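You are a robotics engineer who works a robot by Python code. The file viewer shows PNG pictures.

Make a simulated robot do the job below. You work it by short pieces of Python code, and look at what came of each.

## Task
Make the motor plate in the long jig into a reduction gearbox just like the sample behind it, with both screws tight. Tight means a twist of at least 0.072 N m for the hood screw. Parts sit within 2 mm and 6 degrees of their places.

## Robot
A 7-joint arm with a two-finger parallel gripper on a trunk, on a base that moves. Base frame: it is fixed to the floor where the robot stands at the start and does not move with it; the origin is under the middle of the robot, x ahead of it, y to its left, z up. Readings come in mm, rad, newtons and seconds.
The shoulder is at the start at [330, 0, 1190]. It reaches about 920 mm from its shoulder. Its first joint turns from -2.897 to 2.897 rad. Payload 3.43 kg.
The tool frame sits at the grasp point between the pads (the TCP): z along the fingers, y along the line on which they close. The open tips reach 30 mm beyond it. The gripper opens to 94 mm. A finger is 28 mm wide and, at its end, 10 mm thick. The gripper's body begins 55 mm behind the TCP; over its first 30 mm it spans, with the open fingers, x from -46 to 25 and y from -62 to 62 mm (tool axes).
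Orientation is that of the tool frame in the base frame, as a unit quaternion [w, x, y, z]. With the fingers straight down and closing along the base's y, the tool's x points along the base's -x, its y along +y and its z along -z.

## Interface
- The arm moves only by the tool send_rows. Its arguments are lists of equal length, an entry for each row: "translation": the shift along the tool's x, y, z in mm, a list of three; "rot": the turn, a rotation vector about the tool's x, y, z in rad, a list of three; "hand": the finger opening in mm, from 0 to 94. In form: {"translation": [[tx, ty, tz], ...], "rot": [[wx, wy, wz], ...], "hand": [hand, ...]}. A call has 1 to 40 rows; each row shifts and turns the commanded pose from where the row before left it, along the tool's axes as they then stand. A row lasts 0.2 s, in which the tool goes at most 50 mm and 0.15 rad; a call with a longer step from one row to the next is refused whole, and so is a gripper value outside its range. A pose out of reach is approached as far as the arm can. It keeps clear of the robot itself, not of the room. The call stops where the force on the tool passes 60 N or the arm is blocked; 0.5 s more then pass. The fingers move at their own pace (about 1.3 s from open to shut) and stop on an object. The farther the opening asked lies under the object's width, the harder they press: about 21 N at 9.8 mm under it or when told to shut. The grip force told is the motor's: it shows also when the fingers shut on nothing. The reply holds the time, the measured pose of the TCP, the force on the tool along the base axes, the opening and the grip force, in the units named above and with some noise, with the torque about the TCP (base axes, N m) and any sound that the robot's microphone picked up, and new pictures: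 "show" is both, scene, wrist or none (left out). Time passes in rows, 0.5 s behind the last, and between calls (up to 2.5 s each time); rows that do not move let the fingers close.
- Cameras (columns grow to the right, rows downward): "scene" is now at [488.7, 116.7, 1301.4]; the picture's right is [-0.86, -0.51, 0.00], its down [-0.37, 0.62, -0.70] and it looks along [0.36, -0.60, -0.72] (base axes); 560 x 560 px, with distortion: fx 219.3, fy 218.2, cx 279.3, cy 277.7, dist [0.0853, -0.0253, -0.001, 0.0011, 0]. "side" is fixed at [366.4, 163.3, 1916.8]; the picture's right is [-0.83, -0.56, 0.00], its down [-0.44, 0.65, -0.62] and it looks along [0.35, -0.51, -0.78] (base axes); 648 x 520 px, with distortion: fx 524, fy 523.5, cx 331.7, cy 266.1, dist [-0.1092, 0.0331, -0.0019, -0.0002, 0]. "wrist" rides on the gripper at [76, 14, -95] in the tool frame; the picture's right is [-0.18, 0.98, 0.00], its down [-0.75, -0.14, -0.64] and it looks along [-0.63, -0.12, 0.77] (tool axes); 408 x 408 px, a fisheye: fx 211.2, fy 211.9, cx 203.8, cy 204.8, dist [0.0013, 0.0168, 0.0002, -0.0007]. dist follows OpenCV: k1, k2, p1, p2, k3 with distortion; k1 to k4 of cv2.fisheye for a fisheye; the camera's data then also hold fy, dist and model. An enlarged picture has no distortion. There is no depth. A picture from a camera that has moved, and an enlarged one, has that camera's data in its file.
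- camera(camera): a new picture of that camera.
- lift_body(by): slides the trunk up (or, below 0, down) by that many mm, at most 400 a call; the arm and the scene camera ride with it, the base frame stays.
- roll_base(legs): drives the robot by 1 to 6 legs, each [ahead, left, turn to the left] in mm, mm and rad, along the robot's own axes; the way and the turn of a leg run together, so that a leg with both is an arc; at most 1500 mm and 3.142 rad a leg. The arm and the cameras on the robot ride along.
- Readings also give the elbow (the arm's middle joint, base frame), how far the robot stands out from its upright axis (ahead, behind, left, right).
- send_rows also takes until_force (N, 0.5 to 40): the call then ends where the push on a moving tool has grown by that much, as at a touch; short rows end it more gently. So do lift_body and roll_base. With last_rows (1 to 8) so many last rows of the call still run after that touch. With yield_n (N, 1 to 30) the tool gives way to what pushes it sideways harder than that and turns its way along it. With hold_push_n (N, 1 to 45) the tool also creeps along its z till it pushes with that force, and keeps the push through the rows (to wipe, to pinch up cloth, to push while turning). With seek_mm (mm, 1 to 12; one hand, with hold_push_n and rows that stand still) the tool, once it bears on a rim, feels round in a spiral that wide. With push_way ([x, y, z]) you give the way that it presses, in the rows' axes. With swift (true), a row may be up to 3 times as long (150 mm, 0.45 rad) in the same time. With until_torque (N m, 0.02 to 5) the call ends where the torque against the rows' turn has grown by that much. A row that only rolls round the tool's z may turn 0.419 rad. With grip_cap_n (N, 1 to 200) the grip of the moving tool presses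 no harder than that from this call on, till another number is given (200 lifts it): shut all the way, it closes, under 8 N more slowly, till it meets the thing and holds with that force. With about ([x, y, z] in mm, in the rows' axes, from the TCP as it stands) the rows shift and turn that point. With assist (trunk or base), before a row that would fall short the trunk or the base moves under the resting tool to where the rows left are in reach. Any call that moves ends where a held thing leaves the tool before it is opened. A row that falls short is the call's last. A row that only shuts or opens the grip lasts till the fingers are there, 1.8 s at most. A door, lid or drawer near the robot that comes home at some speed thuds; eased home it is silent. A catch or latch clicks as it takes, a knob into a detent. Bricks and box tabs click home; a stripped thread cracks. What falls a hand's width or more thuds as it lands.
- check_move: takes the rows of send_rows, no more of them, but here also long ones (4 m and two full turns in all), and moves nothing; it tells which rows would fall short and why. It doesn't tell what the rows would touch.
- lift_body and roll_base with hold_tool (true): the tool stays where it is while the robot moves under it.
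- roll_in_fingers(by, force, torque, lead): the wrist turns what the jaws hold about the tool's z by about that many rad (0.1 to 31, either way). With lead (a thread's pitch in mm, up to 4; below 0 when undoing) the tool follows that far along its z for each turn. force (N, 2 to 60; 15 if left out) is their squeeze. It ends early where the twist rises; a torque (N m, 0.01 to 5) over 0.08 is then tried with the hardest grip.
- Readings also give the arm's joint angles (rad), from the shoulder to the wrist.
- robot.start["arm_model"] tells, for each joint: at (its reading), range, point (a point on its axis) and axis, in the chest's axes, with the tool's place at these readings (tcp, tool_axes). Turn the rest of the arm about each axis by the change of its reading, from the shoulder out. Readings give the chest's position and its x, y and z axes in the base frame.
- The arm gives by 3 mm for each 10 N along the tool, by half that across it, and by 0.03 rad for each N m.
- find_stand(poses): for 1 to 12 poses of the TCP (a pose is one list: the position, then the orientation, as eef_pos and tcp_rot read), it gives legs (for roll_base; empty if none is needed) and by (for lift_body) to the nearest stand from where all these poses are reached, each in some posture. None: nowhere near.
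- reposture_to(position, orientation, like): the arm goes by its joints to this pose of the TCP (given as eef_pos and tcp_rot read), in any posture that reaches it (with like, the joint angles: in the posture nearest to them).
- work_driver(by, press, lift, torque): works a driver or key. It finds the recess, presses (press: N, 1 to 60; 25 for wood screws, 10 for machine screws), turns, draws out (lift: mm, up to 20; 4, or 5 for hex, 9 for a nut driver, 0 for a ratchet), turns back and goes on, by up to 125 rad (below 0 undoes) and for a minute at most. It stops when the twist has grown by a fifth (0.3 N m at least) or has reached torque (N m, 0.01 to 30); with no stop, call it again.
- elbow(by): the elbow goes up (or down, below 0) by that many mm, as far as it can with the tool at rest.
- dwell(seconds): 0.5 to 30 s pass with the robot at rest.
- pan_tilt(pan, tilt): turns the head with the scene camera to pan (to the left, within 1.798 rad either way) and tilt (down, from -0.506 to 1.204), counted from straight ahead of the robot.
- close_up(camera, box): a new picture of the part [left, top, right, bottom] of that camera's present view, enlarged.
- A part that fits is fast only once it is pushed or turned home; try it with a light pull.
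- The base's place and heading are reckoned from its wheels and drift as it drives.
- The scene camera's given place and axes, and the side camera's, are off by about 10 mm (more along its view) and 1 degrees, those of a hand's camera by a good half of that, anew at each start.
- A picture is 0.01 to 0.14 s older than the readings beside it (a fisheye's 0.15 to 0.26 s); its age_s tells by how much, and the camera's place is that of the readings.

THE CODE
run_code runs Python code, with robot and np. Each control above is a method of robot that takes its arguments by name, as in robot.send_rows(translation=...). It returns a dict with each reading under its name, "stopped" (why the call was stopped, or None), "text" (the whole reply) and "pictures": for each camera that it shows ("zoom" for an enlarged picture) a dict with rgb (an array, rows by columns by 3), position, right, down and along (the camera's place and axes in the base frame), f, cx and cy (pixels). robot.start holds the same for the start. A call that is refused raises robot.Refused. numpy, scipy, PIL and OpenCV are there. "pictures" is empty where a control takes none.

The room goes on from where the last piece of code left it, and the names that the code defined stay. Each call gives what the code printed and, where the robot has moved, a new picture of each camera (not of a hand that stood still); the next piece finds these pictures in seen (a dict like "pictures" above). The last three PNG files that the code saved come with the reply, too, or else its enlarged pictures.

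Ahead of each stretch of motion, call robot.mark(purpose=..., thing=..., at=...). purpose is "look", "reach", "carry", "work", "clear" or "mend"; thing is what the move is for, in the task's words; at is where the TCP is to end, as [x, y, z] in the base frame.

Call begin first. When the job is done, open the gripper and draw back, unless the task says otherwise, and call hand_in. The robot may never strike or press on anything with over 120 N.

Request:
begin()

```text
The code runs in /workdir/runs/start0.
time: 0.0
eef_pos: [618.0, 218.3, 1086.9]
tcp_rot: [0.0, -0.001, 1.0, 0.0]
wrist_force: [-0.2, 0.1, -0.3]
ft_torque: [0.0, 0.02, 0.03]
opening: 94.0
finger_force: 0.1
joint angles: [-1.578, 1.424, 1.152, 2.04, -1.628, -2.011, -0.443]
elbow: [363.2, 372.4, 1151.9]
trunk travel left (down, up): [-385.0, 225.0]
robot x, y, heading: [0.2, 2.1, -0.001]
stands out: [699.0, 450.0, 441.0, 290.0]
chest position: [329.7, 0.0, 1189.0]
chest axes: [[1.0, 0.0, -0.0001], [0.0, 1.0, -0.0001], [0.0001, 0.0001, 1.0]]
head pan, tilt: [-1.035, 0.799]
at 0 s; pictures: scene, wrist, side
```

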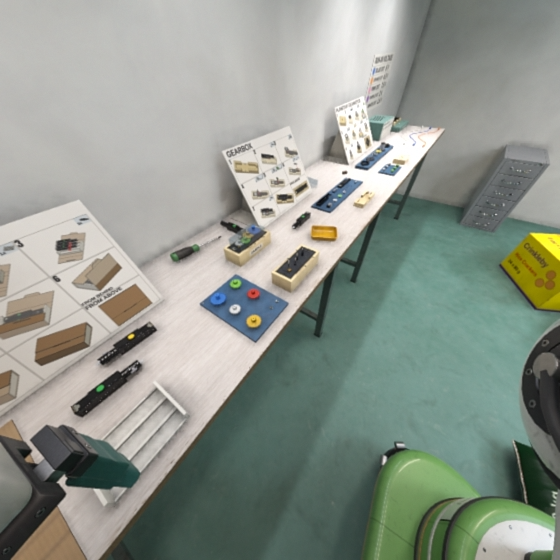

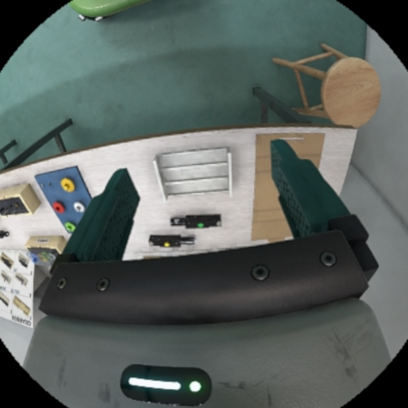

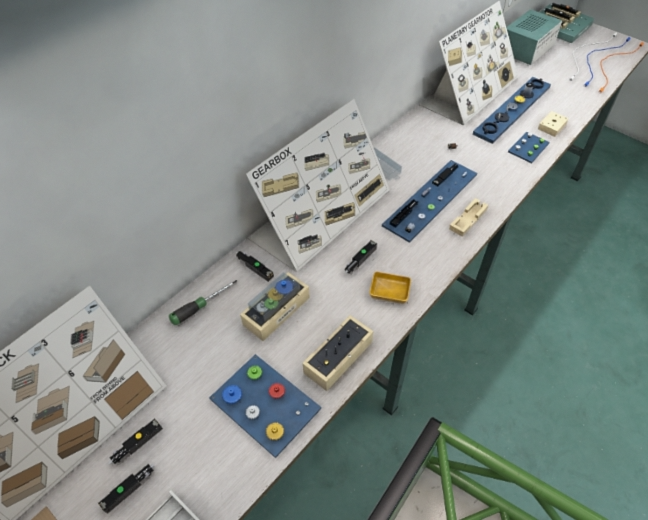

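```python
print(robot.start.keys())
print(robot.start['arm_model'])
for k,v in robot.start['pictures'].items():
    print(k,{a:b for a,b in v.items() if a!='rgb'})
from PIL import Image
def save(p,name,scale=1):
    im=Image.fromarray(p['rgb'] if isinstance(p,dict) else p)
    if scale!=1: im=im.resize((int(im.width*scale),int(im.height*scale)),Image.LANCZOS)
    im.save(name)
r=robot.close_up(camera='side',box=[200,250,400,460]); print(r['text']); z1=r['pictures']['zoom']; print(z1['rgb'].shape, {a:b for a,b in z1.items() if a!='rgb'})
r=robot.close_up(camera='side',box=[225,255,335,355]); z2=r['pictures']['zoom']
r=robot.close_up(camera='side',box=[285,300,395,400]); z3=r['pictures']['zoom']
```

```text
dict_keys(['stopped', 'text', 'time', 'eef_pos', 'tcp_rot', 'wrist_force', 'ft_torque', 'opening', 'finger_force', 'joint angles', 'elbow', 'trunk travel left (down, up)', 'robot x, y, heading', 'stands out', 'chest position', 'chest axes', 'head pan, tilt', 'pictures', 'arm_model'])
{'at': [-1.5783, 1.42454, 1.15157, 2.04012, -1.62857, -2.0101, -0.44384], 'range': [[-2.86234, 2.86234], [-1.15192, 2.16421], [-2.56563, 2.56563], [0.03491, 2.56563], [-2.86234, 2.86234], [-2.00713, 2.00713], [-3.00197, 3.00197]], 'point': [[-0.2, -0.2, 100.3], [-0.2, -0.2, 0.3], [-1.0, 110.0, -15.9], [31.4, 369.4, -38.7], [132.7, 362.7, 8.1], [287.8, 217.4, 103.2], [287.8, 217.4, 33.2]], 'axis': [[0.0001, 0.0001, -1.0], [1.0, 0.0074, 0.0001], [-0.0073, 0.9893, -0.1456], [0.4082, -0.13, -0.9036], [0.8175, -0.3884, 0.4252], [-0.4292, -0.9032, 0.0], [0.0, 0.0, -1.0]], 'slides': [False, False, False, False, False, False, False], 'tcp': [287.8, 217.4, -101.8], 'tool_axes': [[-1.0, -0.0002, 0.0], [-0.0002, 1.0, 0.0], [0.0, 0.0, -1.0]]}
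scene {'position': array([ 488.7,  116.7, 1301.4]), 'right': array([-8.600e-01, -5.102e-01,  2.000e-04]), 'down': array([-0.3658,  0.6163, -0.6974]), 'along': array([ 0.3557, -0.5999, -0.7166]), 'f': 219.3, 'cx': 279.3, 'cy': 277.7, 'fy': 218.2, 'dist': array([ 0.0853, -0.0253, -0.001 ,  0.0011,  0.    ]), 'model': 'radial', 'age_s': 0.037}
wrist {'position': array([ 540.5,  231.4, 1182.9]), 'right': array([ 0.1836,  0.983 , -0.0015]), 'down': array([ 0.7543, -0.1399,  0.6414]), 'along': array([ 0.6303, -0.1189, -0.7672]), 'f': 211.2, 'cx': 203.8, 'cy': 204.8, 'fy': 211.9, 'dist': array([ 0.0013,  0.0168,  0.0002, -0.0007]), 'model': 'fisheye', 'age_s': 0.206}
side {'position': array([ 366.4,  163.3, 1916.8]), 'right': array([-0.8277, -0.5612,  0.    ]), 'down': array([-0.4399,  0.6488, -0.6209]), 'along': array([ 0.3485, -0.5139, -0.7839]), 'f': 524.0, 'cx': 331.7, 'cy': 266.1, 'fy': 523.5, 'dist': array([-0.1092,  0.0331, -0.0019, -0.0002,  0.    ]), 'model': 'radial', 'age_s': 0.111}
2.42 times; it has an f, cx and cy of its own
(520, 648, 3) {'position': array([ 366.4,  163.3, 1916.8]), 'right': array([-0.8277, -0.5612,  0.    ]), 'down': array([-0.4399,  0.6488, -0.6209]), 'along': array([ 0.3485, -0.5139, -0.7839]), 'f': 1266.8, 'cx': 402.7, 'cy': 39.0, 'age_s': 0.111}
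at 0 s; pictures: 002_zoom.png, 003_zoom.png, 004_zoom.png
```

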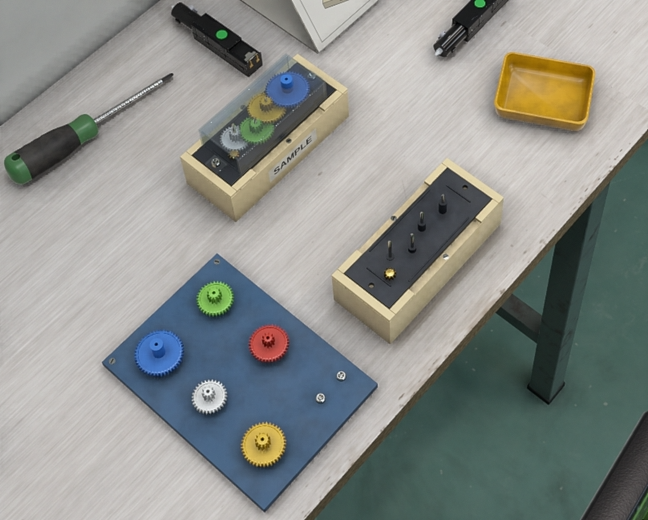

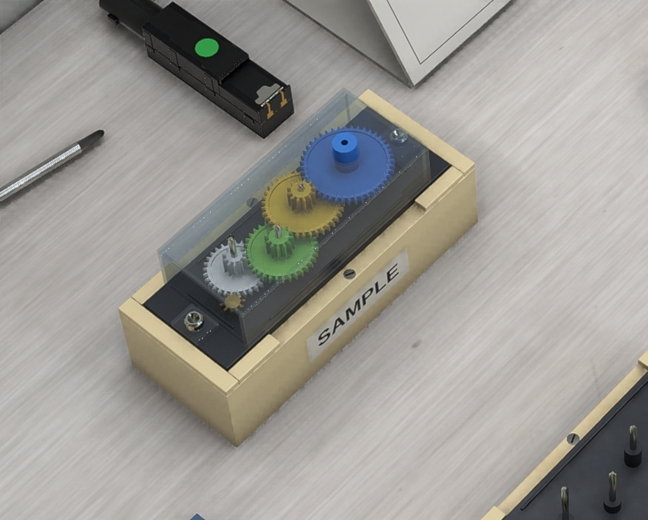

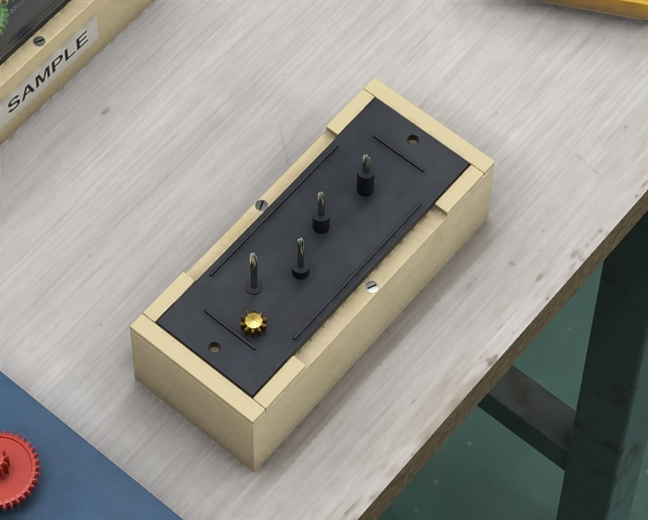

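```python
r=robot.close_up(camera='side',box=[205,350,325,460]); z4=r['pictures']['zoom']
r=robot.close_up(camera='side',box=[345,115,455,215]); z5=r['pictures']['zoom']
r=robot.close_up(camera='side',box=[150,250,260,340]); z6=r['pictures']['zoom']
```

```text
at 0 s; pictures: 005_zoom.png, 006_zoom.png, 007_zoom.png
```

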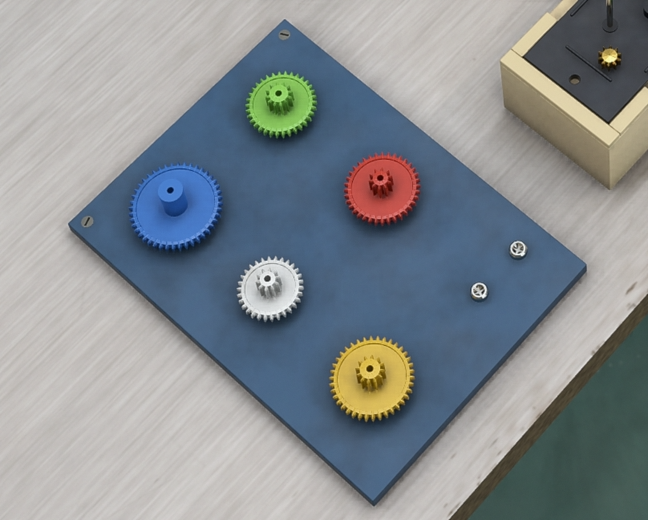

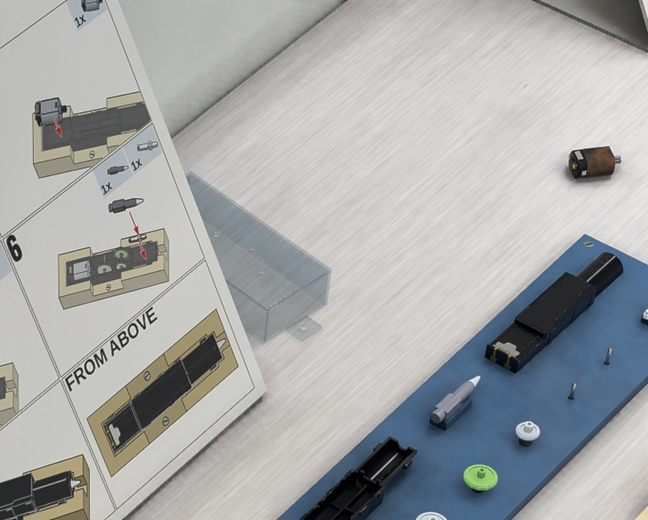

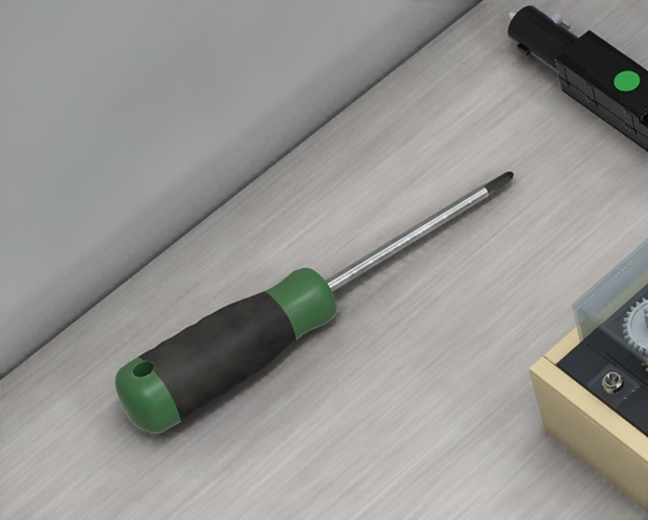

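```python
r=robot.close_up(camera='side',box=[235,90,415,280]); z7=r['pictures']['zoom']
r=robot.close_up(camera='side',box=[370,20,648,260]); z8=r['pictures']['zoom']
r=robot.close_up(camera='scene',box=[270,130,380,240]); z9=r['pictures']['zoom']
```

```text
at 0 s; pictures: 008_zoom.png, 009_zoom.png, 010_zoom.png
```

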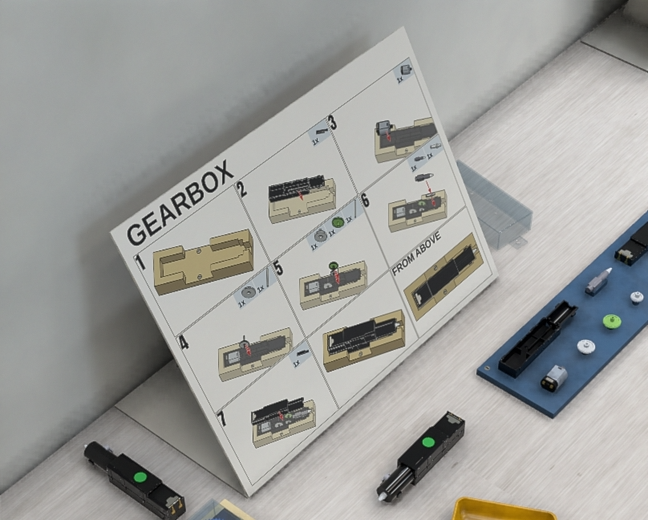

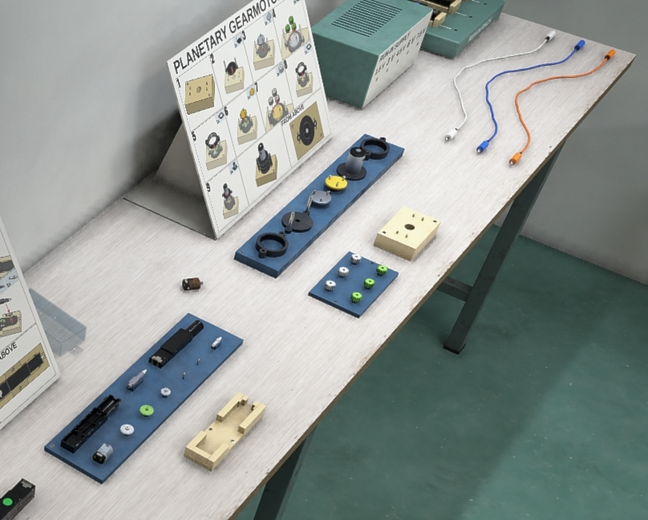

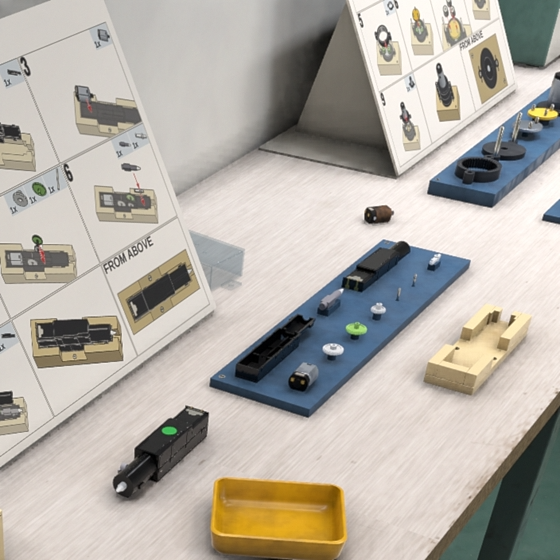

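```python
import cv2
from scipy.spatial.transform import Rotation as Rot
np.set_printoptions(precision=2,suppress=True)
def Rc(p):
    R=np.array([p['right'],p['down'],p['along']],float).T
    u,s,vt=np.linalg.svd(R); return u@vt
def Kc(p): return np.array([[p['f'],0,p['cx']],[0,p.get('fy',p['f']),p['cy']],[0,0,1.]])
def norm_xy(p,uv):
    uv=np.array(uv,float).reshape(-1,1,2)
    if p.get('model')=='fisheye': return cv2.fisheye.undistortPoints(uv,Kc(p),np.array(p['dist'],float)).reshape(-1,2)
    if 'dist' in p: return cv2.undistortPoints(uv,Kc(p),np.array(p['dist'],float)).reshape(-1,2)
    return cv2.undistortPoints(uv,Kc(p),None).reshape(-1,2)
def ray(p,uv):
    xy=norm_xy(p,uv)[0]; d=Rc(p)@np.array([xy[0],xy[1],1]); return np.array(p['position'],float),d/np.linalg.norm(d)
def onz(p,uv,z):
    o,d=ray(p,uv); return o+d*(z-o[2])/d[2]
def tri(*obs):
    A=np.zeros((3,3));b=np.zeros(3);rs=[]
    for p,uv in obs:
        o,d=ray(p,uv);M=np.eye(3)-np.outer(d,d);A+=M;b+=M@o;rs.append((o,M))
    X=np.linalg.solve(A,b); return X,np.array([np.linalg.norm(M@(X-o)) for o,M in rs])
def proj(p,X):
    X=np.array(X,float).reshape(-1,3); c=(X-p['position'])@Rc(p)
    if p.get('model')=='fisheye':
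        return cv2.fisheye.projectPoints(c.reshape(-1,1,3),np.zeros(3),np.zeros(3),Kc(p),np.array(p['dist'],float))[0].reshape(-1,2)
    return cv2.projectPoints(c,np.zeros(3),np.zeros(3),Kc(p),np.array(p['dist'],float) if 'dist' in p else None)[0].reshape(-1,2)
def zoom(cam,box):
    return robot.close_up(camera=cam,box=[int(round(b)) for b in box])['pictures']['zoom']
s1=zoom('scene',[195,260,295,350])
s2=zoom('scene',[220,205,325,300])
s3=zoom('scene',[160,200,255,290])
```

```text
at 0 s; pictures: 011_zoom.png, 012_zoom.png, 013_zoom.png
```

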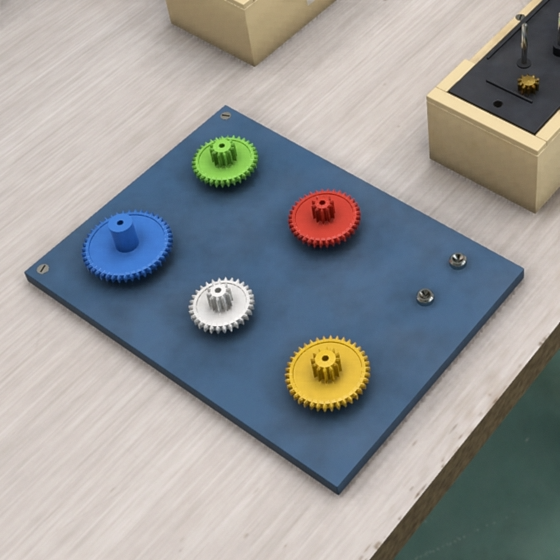

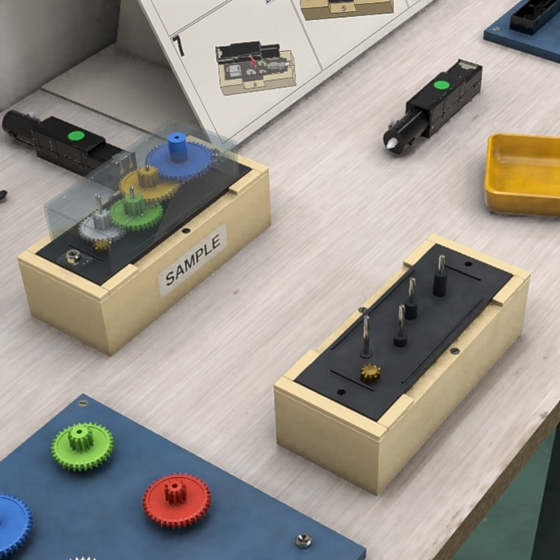

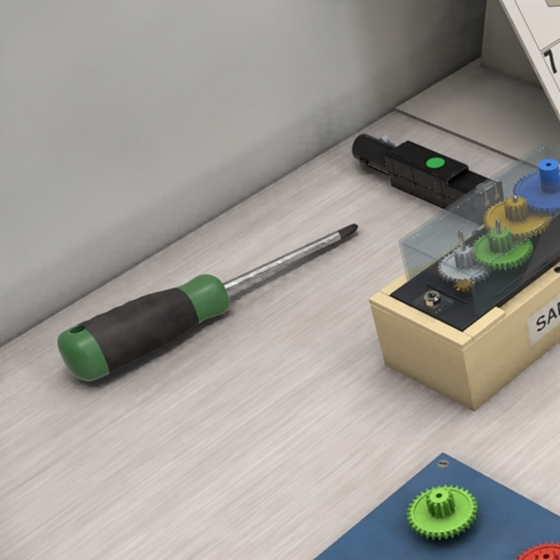

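```python
P={}
for n,a,b in [('green',(278,93),(221,146)),('blue',(170.5,190),(120.5,222)),('white',(267,278.5),(218,290)),('yellow',(369.5,369),(325,358)),('red',(380,178),(322,202.5)),
 ('scrA',(518,249),(458,260)),('scrB',(479,291),(425,296)),('matscrew1',(285,34.5),(225.5,115.5)),('matscrew2',(87.5,221.5),(42.5,269)),('matc_near',(374,500),(338,487)),('matc_r',(586,264),(523,268))]:
    P[n],e=tri((z4,a),(s1,b)); print(n,P[n],e)
for n,a,b in [('holeL',(214.5,347),(341,392)),('holeR',(413,139.5),(468,264)),('p1',(253,254),(366,316)),('p2',(300,239),(402,305)),('p3',(321,193),(413,279)),('p4',(366,155),(442,256)),('pinion',(254,321),(371,371)),('jigfoot',(254,471),(377,494)),('jigc1',(131,326),(274,382)),('jigc2',(494,163),(531,275))]:
    P[n],e=tri((z3,a),(s2,b)); print(n,P[n],e)
for n,a,b in [('tip',(513,175),(357,227)),('neck',(331,286),(226,286))]:
    P[n],e=tri((z6,a),(s3,b)); print(n,P[n],e)
print(tri((z5,(331,270)),(z9,(244,249))))
print(tri((z5,(267,392)),(z9,(215,311))))
print(tri((z2,(344.5,142)),(s2,(177,137))))
```

```text
green [ 822.56 -193.65  837.81] [0.26 0.26]
blue [ 828.29 -123.54  845.17] [2.07 2.07]
white [ 759.14 -113.12  851.08] [1.66 1.66]
yellow [ 688.88 -101.25  866.42] [0.46 0.46]
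red [ 749.25 -182.54  847.93] [0.38 0.38]
scrA [ 677.92 -194.07  836.35] [2.03 2.03]
scrB [ 679.03 -165.55  840.68] [1.4 1.4]
matscrew1 [ 850.95 -228.76  815.05] [0.32 0.32]
matscrew2 [864.78 -97.19 813.2 ] [2.72 2.72]
matc_near [651.66 -56.9  864.6 ] [0.61 0.61]
matc_r [ 648.35 -206.6   834.88] [3.26 3.26]
holeL [ 699.89 -271.6   862.97] [3.31 3.31]
holeR [ 690.07 -413.44  854.47] [5.8 5.8]
p1 [ 704.91 -307.69  886.62] [3.94 3.94]
p2 [ 692.4  -325.51  886.47] [4.12 4.12]
p3 [ 698.69 -351.29  883.67] [4.31 4.31]
p4 [ 693.99 -379.65  882.23] [4.97 4.97]
pinion [ 691.79 -289.87  867.07] [3.52 3.52]
jigfoot [ 663.71 -248.41  824.54] [3.58 3.58]
jigc1 [ 734.59 -258.95  864.19] [2.52 2.52]
jigc2 [ 653.5  -425.25  852.36] [6.15 6.15]
tip [1048.22 -386.38  795.93] [2.39 2.39]
neck [1069.24 -289.72  803.45] [0.26 0.26]
(array([  909.54, -1013.77,   817.52]), array([12.54, 12.54]))
(array([ 898.76, -923.53,  790.28]), array([11.34, 11.34]))
(array([ 898.36, -404.52,  881.74]), array([3.25, 3.25]))
at 0 s; pictures: none, as the robot has not moved
```

```python
for i in range(4):
    r=robot.camera(camera='wrist'); p=r['pictures']['wrist']; print(r.keys() if i==0 else '',p['position'],p['right']*100,p['along']*100)
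print(r['text'])
w0=p
f1=zoom('scene',[0,390,170,560])
f2=zoom('wrist',[40,150,170,280])
f3=zoom('wrist',[250,125,380,255])
print({a:b for a,b in f3.items() if a!='rgb'})
```

```text
dict_keys(['stopped', 'text', 'taken', 'pictures']) [ 540.5  231.4 1182.9] [18.36 98.3  -0.15] [ 63.03 -11.89 -76.72]
 [ 540.5  231.4 1182.9] [18.36 98.3  -0.15] [ 63.03 -11.89 -76.72]
 [ 540.5  231.4 1182.9] [18.36 98.3  -0.15] [ 63.03 -11.89 -76.72]
 [ 540.5  231.4 1182.9] [18.36 98.3  -0.15] [ 63.03 -11.89 -76.72]
taken
{'position': array([ 540.5,  231.4, 1182.9]), 'right': array([ 0.18,  0.98, -0.  ]), 'down': array([ 0.75, -0.14,  0.64]), 'along': array([ 0.63, -0.12, -0.77]), 'f': 435.7, 'cx': -97.1, 'cy': 248.9, 'age_s': 0.206}
at 0 s; pictures: 018_zoom.png, 019_zoom.png, 020_zoom.png
```

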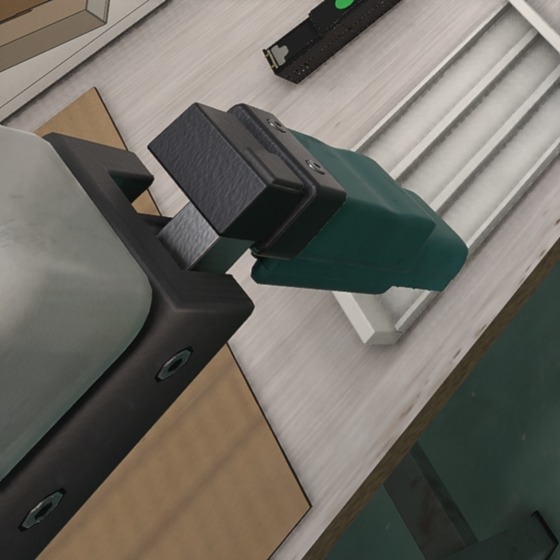

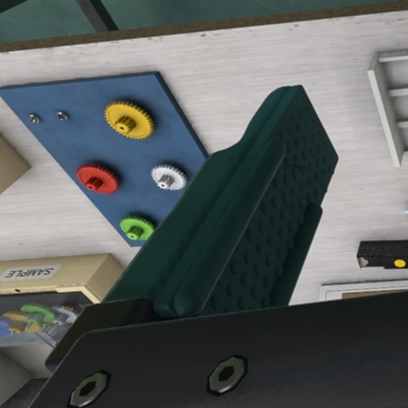

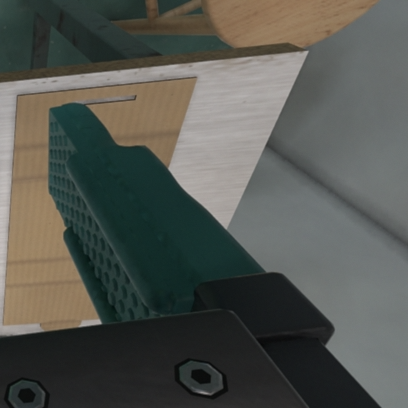

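```python
def montage(ps,name,scale=1.0,cols=None):
    ims=[Image.fromarray(p['rgb'] if isinstance(p,dict) else p) for p in ps]
    ims=[im.resize((int(im.width*scale),int(im.height*scale)),Image.LANCZOS) for im in ims]
    cols=cols or len(ims); rows=(len(ims)+cols-1)//cols
    w=max(i.width for i in ims);h=max(i.height for i in ims)
    M=Image.new('RGB',(w*cols,h*rows))
    for k,im in enumerate(ims): M.paste(im,((k%cols)*w,(k//cols)*h))
    M.save(name)
def gam(p,g=0.55):
    a=p['rgb'] if isinstance(p,dict) else p
    return (255*(a/255.)**g).astype(np.uint8)
fL=zoom('wrist',[85,160,153,228]); fR=zoom('wrist',[255,132,323,200])
montage([gam(fL),gam(fR)],'a.png',2)
def st(r):
    q=r['tcp_rot']; return np.array(r['eef_pos'],float),Rot.from_quat([q[1],q[2],q[3],q[0]]).as_matrix()
t0,R0=st(robot.start)
print(R0.T@(w0['position']-t0)); print(R0.T@Rc(w0)*100)
for y,f in((-47,fL),(47,fR)):
    print(proj(f,[t0+R0@np.array([x,y,30]) for x in (14,-14)])*2)
save(robot.start['pictures']['scene'],'b.png',2)
sa=zoom('side',[240,290,295,335]); sb=zoom('scene',[222,222,272,272])
montage([sa,sb],'c.png',1.3)
print(robot.start['eef_pos'],robot.start['tcp_rot'])
```

```text
[ 77.47  13.25 -96.  ]
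[[-18.56 -75.4  -63.01]
 [ 98.26 -14.14 -12.02]
 [  0.15 -64.14  76.72]]
[[643.92 176.72]
 [784.95 486.16]]
[[183.26 265.56]
 [172.63 609.15]]
[618.0, 218.3, 1086.9] [0.0, -0.001, 1.0, 0.0]
at 0 s; pictures: a.png, b.png, c.png
```

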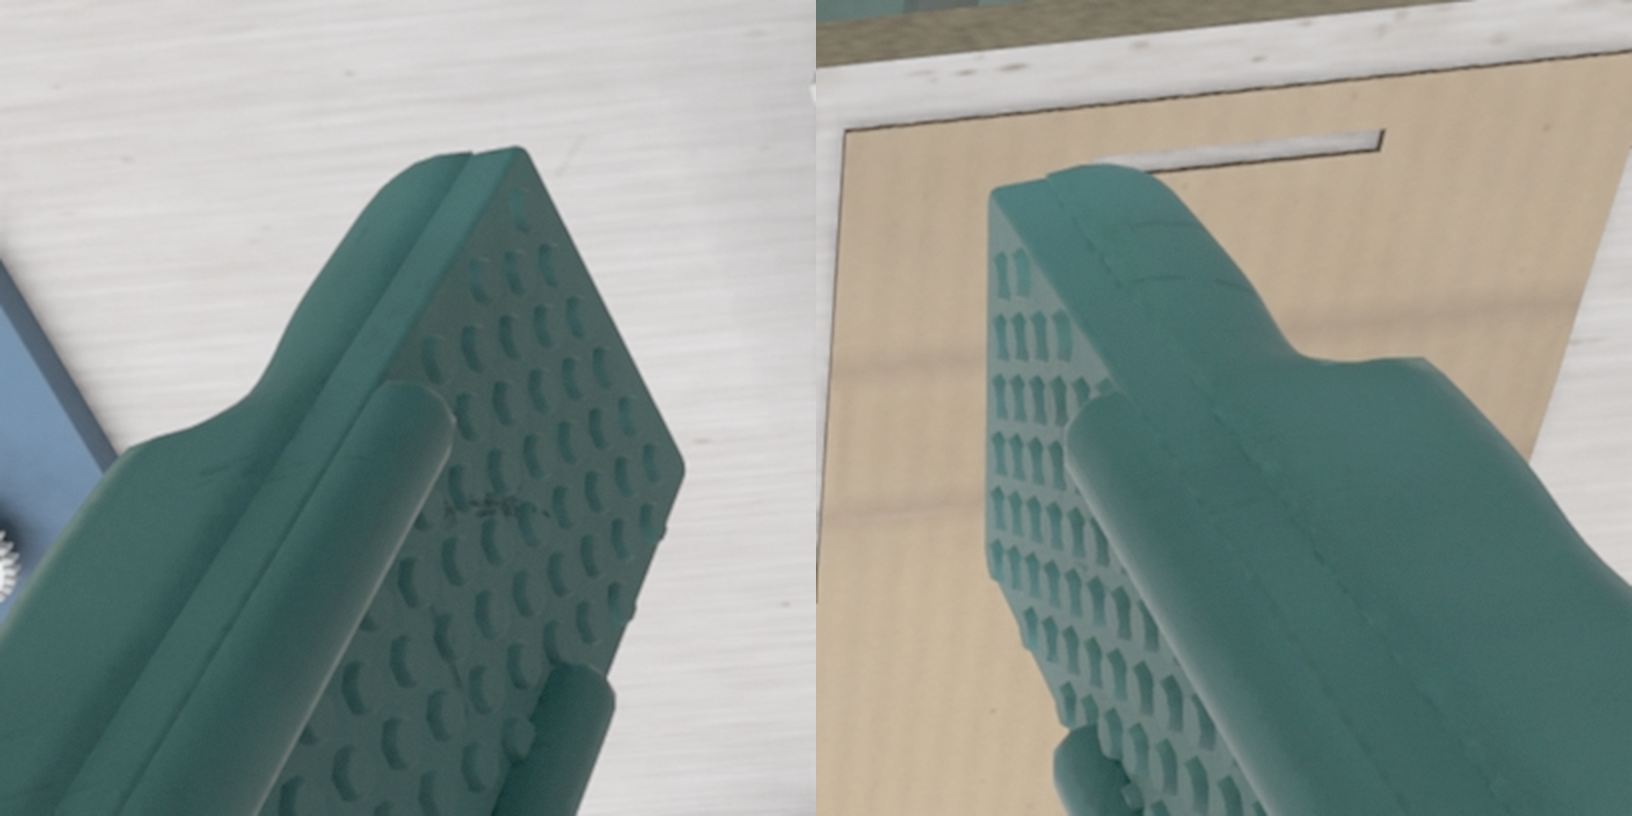

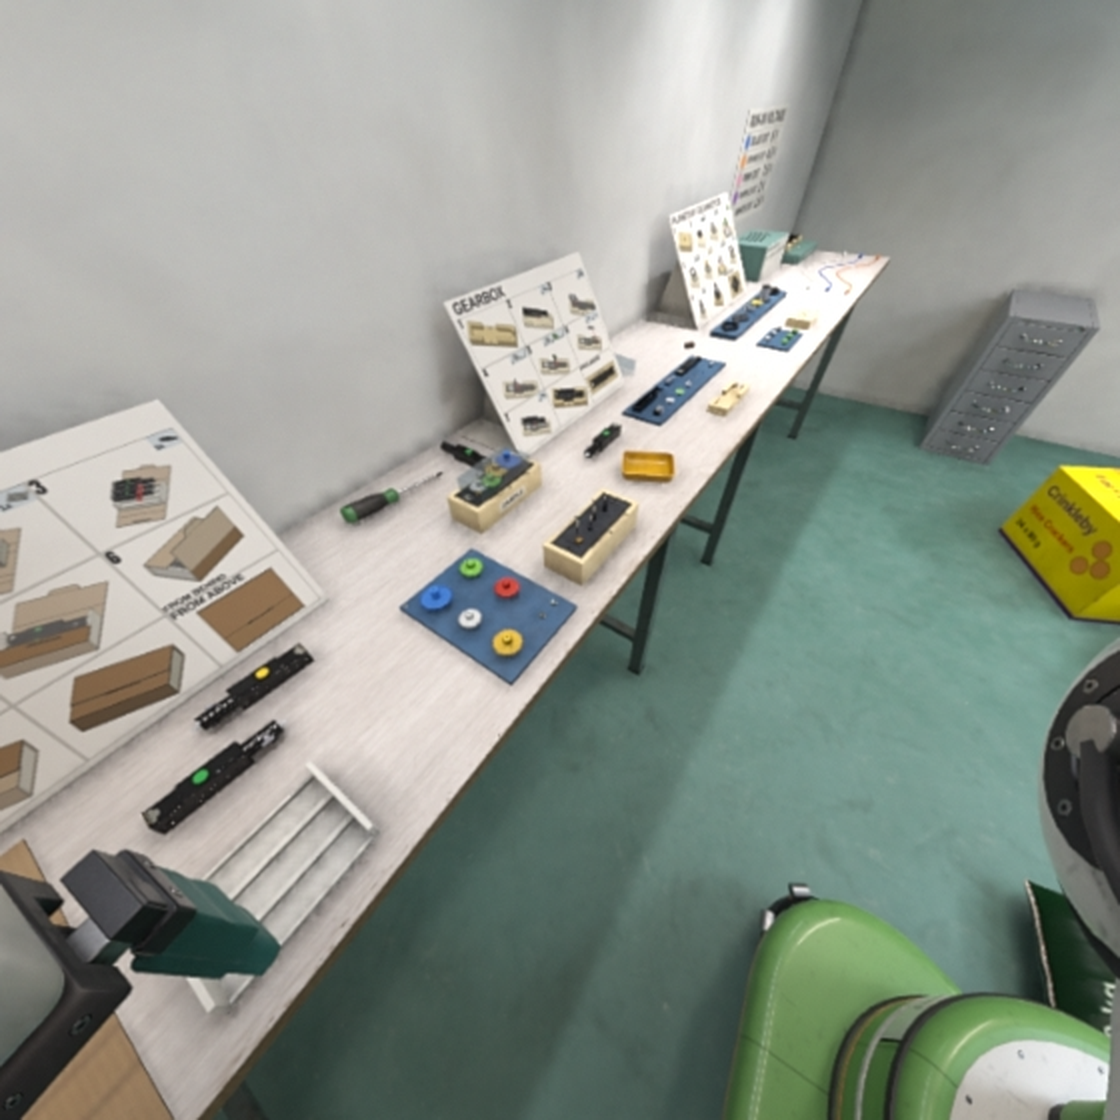

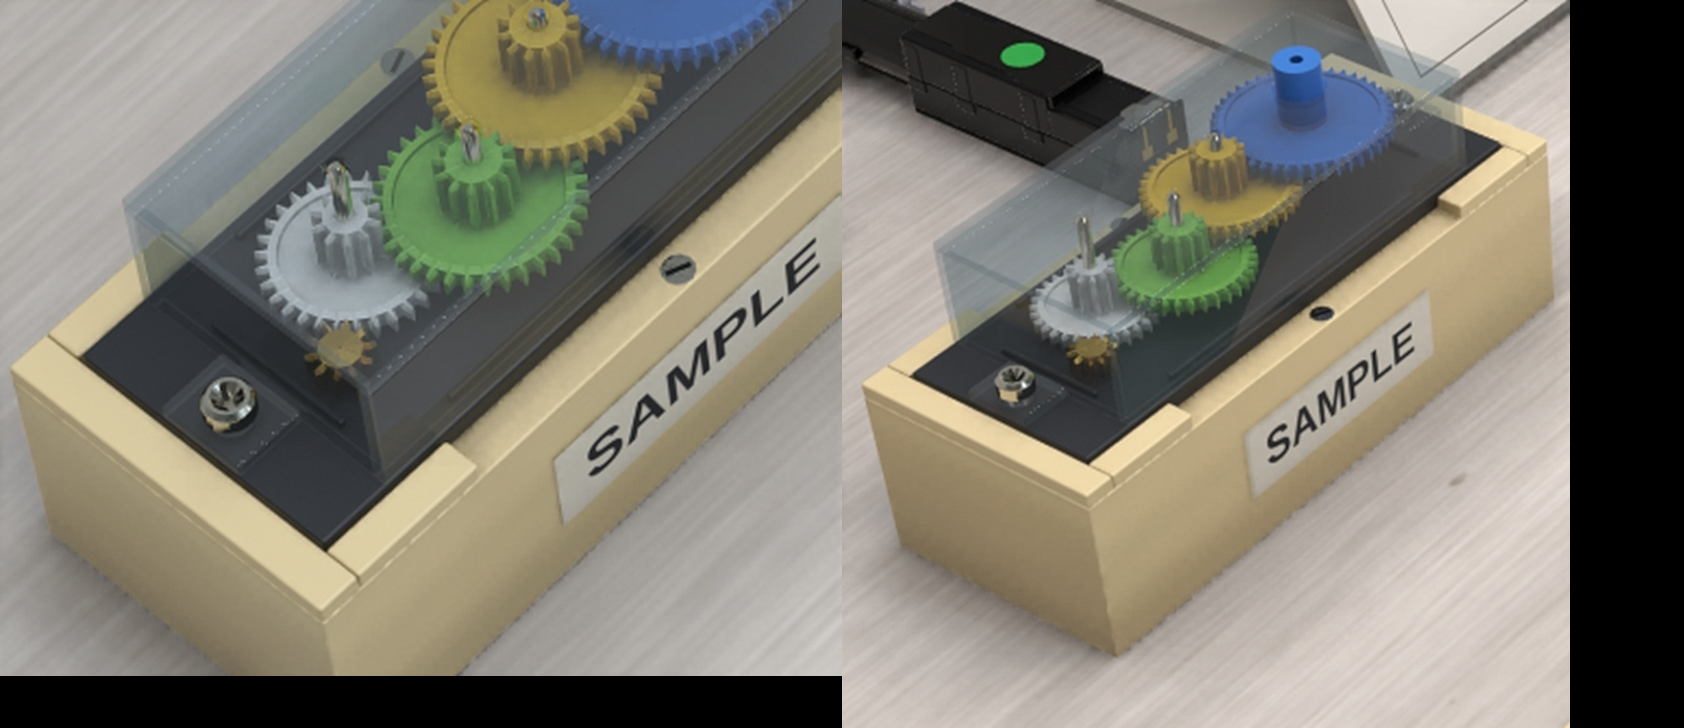

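```python
from PIL import ImageDraw
from scipy.optimize import least_squares
from scipy import ndimage as ndi
# nominal mount from start picture
MOUNT_t=R0.T@(w0['position']-t0); MOUNT_R=R0.T@Rc(w0)
SIZE={'wrist':(408,408),'scene':(560,560),'side':(648,520)}
def cam(c): return robot.camera(camera=c)['pictures'][c]
CORR={'wrist':np.zeros(6),'scene':np.zeros(6),'side':np.zeros(6)}
def fix(p,c=None):
    c=CORR[p['cam']] if c is None else c
    R=Rc(p); q=dict(p); q['position']=np.array(p['position'])+R@c[:3]; R2=R@Rot.from_rotvec(c[3:]).as_matrix()
    q['right'],q['down'],q['along']=R2.T; return q
def full(c):
    p=cam(c); p['cam']=c; return p
def zat(c,X,mag=6,base=None):
    base=base or full(c); u,v=proj(fix(base),X)[0]; W,H=SIZE[c]; w,h=W/mag/2,H/mag/2
    u=min(max(u,w),W-w); v=min(max(v,h),H-h)
    p=zoom(c,[u-w,v-h,u+w,v+h]); p['cam']=c; return p
def ortho(p,C,half=25,s=12,ex=(0,-1,0),ey=(-1,0,0)):
    # view of plane through C; picture right = ex, picture down = ey (default: as seen by the robot)
    n=int(2*half*s); g=(np.arange(n)-(n-1)/2)/s; A,B=np.meshgrid(g,g)
    X=np.array(C,float)+A[...,None]*np.array(ex,float)+B[...,None]*np.array(ey,float)
    if 'dist' in p: uv=proj(p,X.reshape(-1,3)).reshape(n,n,2)
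    else:
        c=(X-p['position'])@Rc(p); uv=np.stack([p['f']*c[...,0]/c[...,2]+p['cx'],p['f']*c[...,1]/c[...,2]+p['cy']],-1)
    return cv2.remap(p['rgb'],uv[...,0].astype(np.float32),uv[...,1].astype(np.float32),cv2.INTER_CUBIC)
def cross(img,col=(255,0,255),gap=0):
    img=img.copy(); n=img.shape[0]; c=n//2
    img[c,:c-gap]=col; img[c,c+gap:]=col; img[:c-gap,c]=col; img[c+gap:,c]=col; return img
for p in (z1,z2,z3,z4,z5,z6,z7,z8,sa): p['cam']='side'
for p in (z9,s1,s2,s3,f1,sb): p['cam']='scene'
for p in (w0,f2,f3,fL,fR): p['cam']='wrist'
G={}
for n,uv in [('green',(221,146)),('blue',(120.5,222)),('white',(218,290)),('yellow',(325,358)),('red',(322,202.5)),('scrA',(458,260)),('scrB',(425,296))]:
    G[n]=onz(s1,uv,840)
V0={n:zat('wrist',G[n],6,w0) for n in ('white','yellow','red','green','scrA')}
montage([V0['white'],V0['yellow'],V0['red'],V0['scrA']],'a.png',1.5,2)
# arm model
AM=robot.start['arm_model']
def fk(q):
    R=np.eye(3);t=np.zeros(3);pts=[]
    for i in range(7):
        a=np.array(AM['axis'][i]);a/=np.linalg.norm(a);p=np.array(AM['point'][i])
        pts.append(R@p+t)
        Ri=Rot.from_rotvec(a*(q[i]-AM['at'][i])).as_matrix()
        t=t+R@(p-Ri@p);R=R@Ri
    return R@np.array(AM['tcp'])+t,R@np.array(AM['tool_axes']).T,np.array(pts)
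print(fk(np.zeros(7)))
def Rdown(yaw_deg):
    # fingers down; tool x (camera side) points along this base azimuth
    a=np.radians(yaw_deg); x=np.array([np.cos(a),np.sin(a),0]); z=np.array([0,0,-1.]); return np.array([x,np.cross(z,x),z]).T
def quat(R):
    q=Rot.from_matrix(R).as_quat(); return [float(q[3]),float(q[0]),float(q[1]),float(q[2])]
def rows_of(poses,t,R):
    T=[];W=[]
    for t2,R2 in poses:
        T.append([float(v) for v in R.T@(np.array(t2)-t)]); W.append([float(v) for v in Rot.from_matrix(R.T@R2).as_rotvec()]); t,R=np.array(t2,float),R2
    return T,W
T,W=rows_of([((765,-120,960),Rdown(90)),((765,-120,860),Rdown(90)),((705,-310,960),Rdown(60)),((705,-310,890),Rdown(60)),((830,-195,960),Rdown(100)),((830,-195,860),Rdown(100)),((695,-385,960),Rdown(90)),((695,-385,900),Rdown(90))],t0,R0)
print(robot.check_move(translation=T,rot=W,hand=[40]*len(T))['text'])
print(G)
```

```text
(array([  -0.1 ,  -64.86, -904.79]), array([[-1.,  0.,  0.],
       [ 0.,  1.,  0.],
       [-0.,  0., -1.]]), array([[  -0.2 ,   -0.2 ,  100.3 ],
       [  -0.2 ,   -0.18,    0.3 ],
       [  -0.17,   -0.18, -111.09],
       [  37.39,   -0.27, -370.79],
       [  -0.1 ,   -0.2 , -476.11],
       [  -0.11,  -64.86, -699.79],
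       [  -0.11,  -64.86, -769.79]]))
every row is in reach
{'green': array([ 820.77, -192.34,  840.  ]), 'blue': array([ 830.66, -127.77,  840.  ]), 'white': array([ 764.43, -119.81,  840.  ]), 'yellow': array([ 700.59, -114.71,  840.  ]), 'red': array([ 754.16, -187.6 ,  840.  ]), 'scrA': array([ 678.43, -191.14,  840.  ]), 'scrB': array([ 680.67, -165.57,  840.  ])}
at 0 s; pictures: scene, wrist, side, a.png
```

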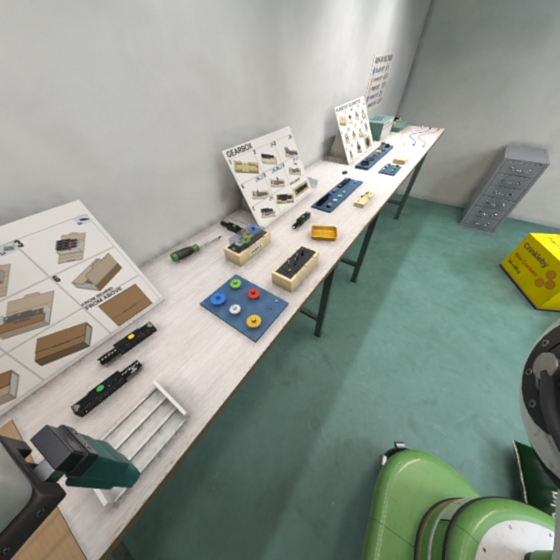

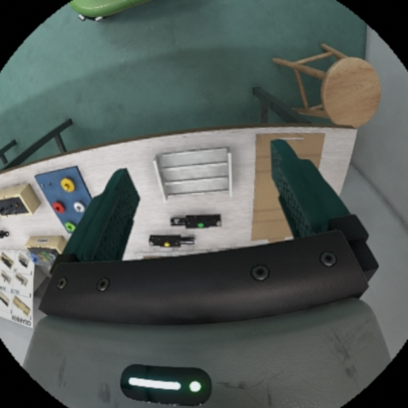

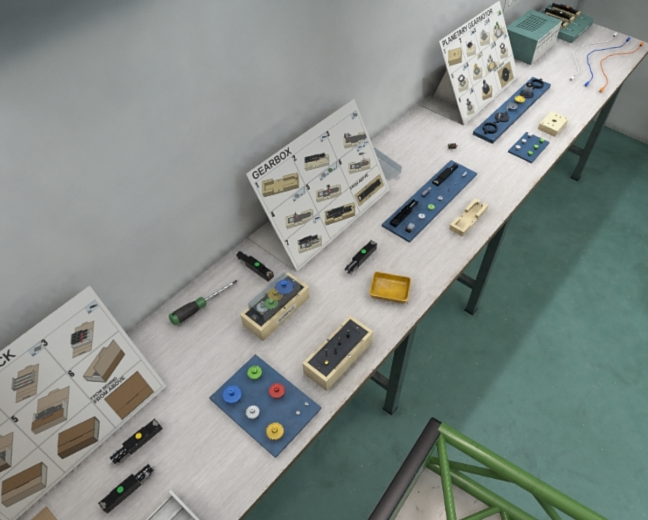

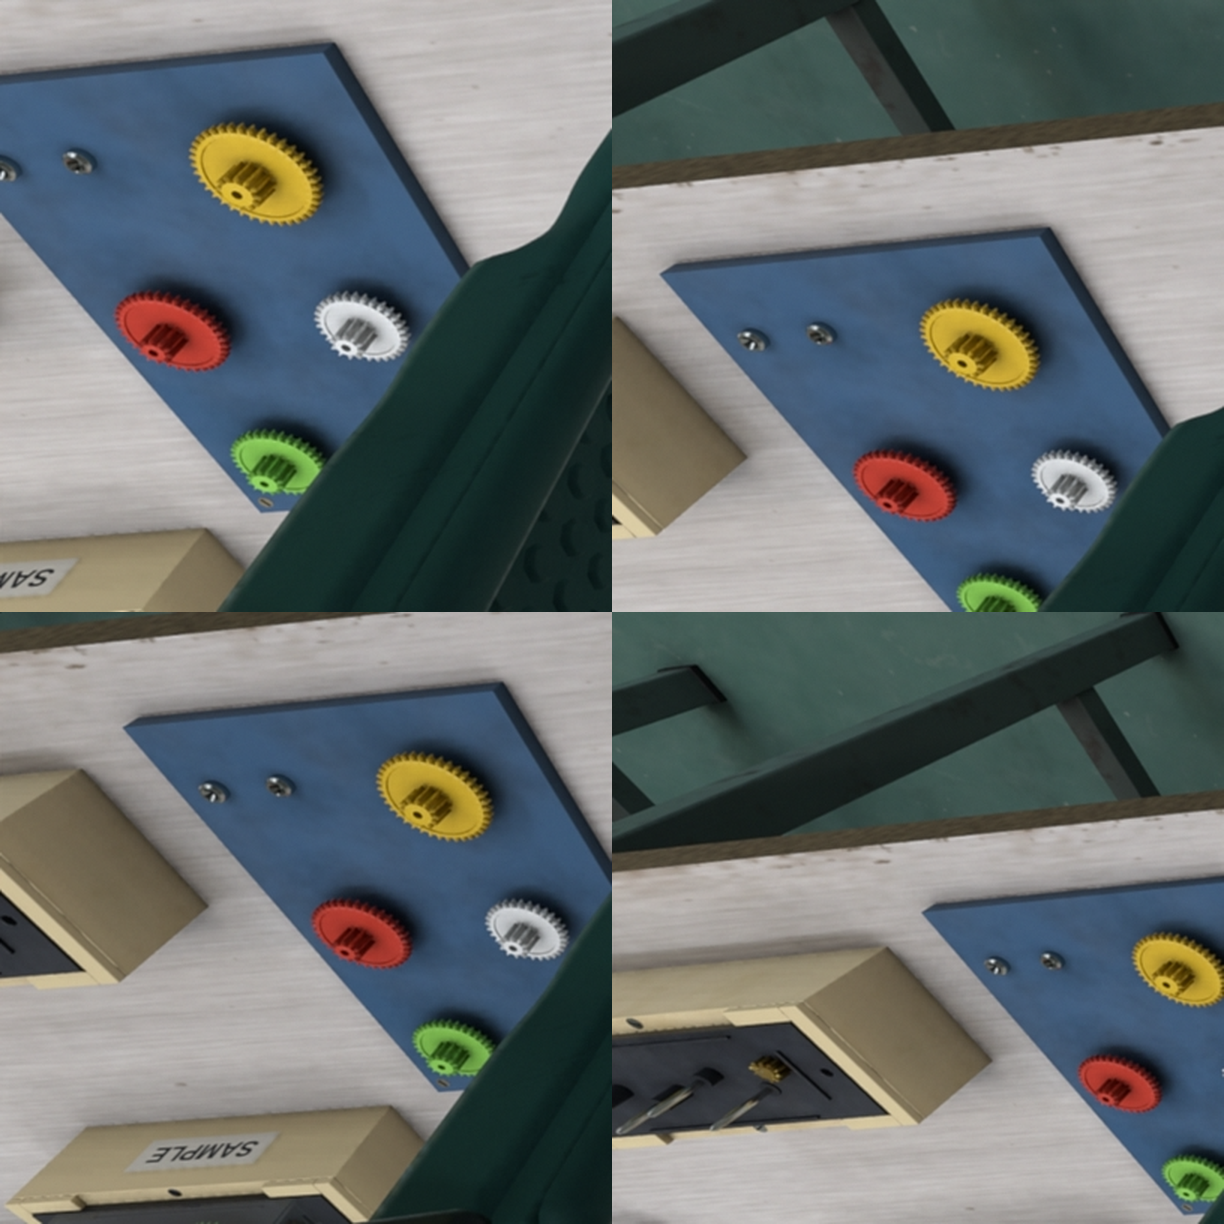

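```python
LAST=robot.start; LOG=[]
def show(r):
    t,R=st(r); yaw=np.degrees(np.arctan2(R[1,0],R[0,0]))
    print('t',r['time'],'pos',t,'yaw %.1f'%yaw,'z',np.round(R[:,2]*1000),'F',r['wrist_force'],'T',r['ft_torque'],'open',r['opening'],'grip',r['finger_force'],'stopped',r['stopped'])
    base=set(robot.start.keys())
    for k in r:
        if k not in base: print('   ',k,r[k])
def do(f,**k):
    global LAST
    r=f(**k); LAST=r; LOG.append(r); show(r); return r
def path(wps,n=None,v=35.,w=0.12,blend=25.,start=None,ease=True):
    # smooth path through waypoints [(pos,R,hand)], corners rounded
    t,R=start or st(LAST)
    pts=[np.array(t,float)]+[np.array(p[0],float) for p in wps]; Rs=[R]+[p[1] for p in wps]; hs=[HAND]+[p[2] for p in wps]
    L=[max(np.linalg.norm(pts[i+1]-pts[i]),Rot.from_matrix(Rs[i].T@Rs[i+1]).magnitude()*v/w,1e-6) for i in range(len(wps))]
    S=np.r_[0,np.cumsum(L)]
    def lin(s):
        i=min(max(np.searchsorted(S,s)-1,0),len(L)-1); u=(s-S[i])/L[i]
        return pts[i]+(pts[i+1]-pts[i])*u, Rs[i]@Rot.from_rotvec(Rot.from_matrix(Rs[i].T@Rs[i+1]).as_rotvec()*u).as_matrix(), hs[i+1]
    def sl(A,B,u): return A@Rot.from_rotvec(Rot.from_matrix(A.T@B).as_rotvec()*u).as_matrix()
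    def at(s):
        for i in range(1,len(L)):
            b=min(blend,L[i-1]/2,L[i]/2)
            if abs(s-S[i])<b:
                u=(s-S[i]+b)/(2*b); A=lin(S[i]-b);B=lin(S[i]+b)
                return (1-u)**2*A[0]+2*u*(1-u)*pts[i]+u*u*B[0], sl(sl(A[1],Rs[i],u),sl(Rs[i],B[1],u),u), lin(s)[2]
        return lin(s)
    if n is None: n=int(np.ceil(S[-1]/v))+(3 if ease else 0)
    sp=np.array([min(1,(k+1)/3.5,(n-k)/3.5) for k in range(n)]) if ease else np.ones(n)
    ss=np.cumsum(sp)/sp.sum()*S[-1]
    Q=[at(s) for s in ss]
    T,W=rows_of([(q[0],q[1]) for q in Q],t,R)
    return dict(translation=T,rot=W,hand=[float(q[2]) for q in Q])
HAND=94
def go(wps,extra={},still=0,**k):
    global HAND
    a=path(wps,**k)
    for i in range(still):
        a['translation'].append([0,0,0]);a['rot'].append([0,0,0]);a['hand'].append(a['hand'][-1])
    r=do(robot.send_rows,**a,**extra); HAND=a['hand'][-1]; return r
robot.mark(purpose='reach',thing='white gear',at=[764,-120,862])
r=go([((750,-85,975),Rdown(100),50)])
print(r['text'])
w1=full('wrist'); r1=r
t,R=st(r); print(R.T@(w1['position']-t), MOUNT_t, Rot.from_matrix(MOUNT_R.T@R.T@Rc(w1)).as_rotvec()*1000)
V1={n:zat('wrist',G[n],5,w1) for n in G}
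V1['f']=zat('wrist',t+R@np.array([0,0,30]),3.5,w1)
montage(list(V1.values()),'a.png',1,4)
```

```text
t 3.5 pos [749.7 -86.1 974.8] yaw 99.7 z [   -4.    -2. -1000.] F [0.1, 0.3, 0.7] T [-0.02, 0.01, -0.02] open 49.5 grip 0.0 stopped None
    joints allow a turn about the tool's z of [2.618, -3.316]
time: 3.5
eef_pos: [749.7, -86.1, 974.8]
tcp_rot: [-0.001, 0.645, 0.764, -0.002]
wrist_force: [0.1, 0.3, 0.7]
ft_torque: [-0.02, 0.01, -0.02]
opening: 49.5
finger_force: 0.0
joint angles: [-0.733, 1.45, 1.489, 1.852, -1.48, -1.684, 0.291]
elbow: [629.1, 219.1, 1145.7]
joints allow a turn about the tool's z of: [2.618, -3.316]
trunk travel left (down, up): [-385.0, 225.0]
robot x, y, heading: [0.2, 2.1, -0.001]
stands out: [856.0, 450.0, 292.0, 290.0]
chest position: [330.9, -0.0, 1189.2]
chest axes: [[1.0, 0.0, -0.0002], [0.0, 1.0, -0.0001], [0.0002, 0.0001, 1.0]]
head pan, tilt: [-1.035, 0.799]
[ 75.41  14.87 -95.24] [ 77.47  13.25 -96.  ] [ 1.18  2.4  -1.44]
at 4 s; pictures: scene, wrist, side, a.png
```

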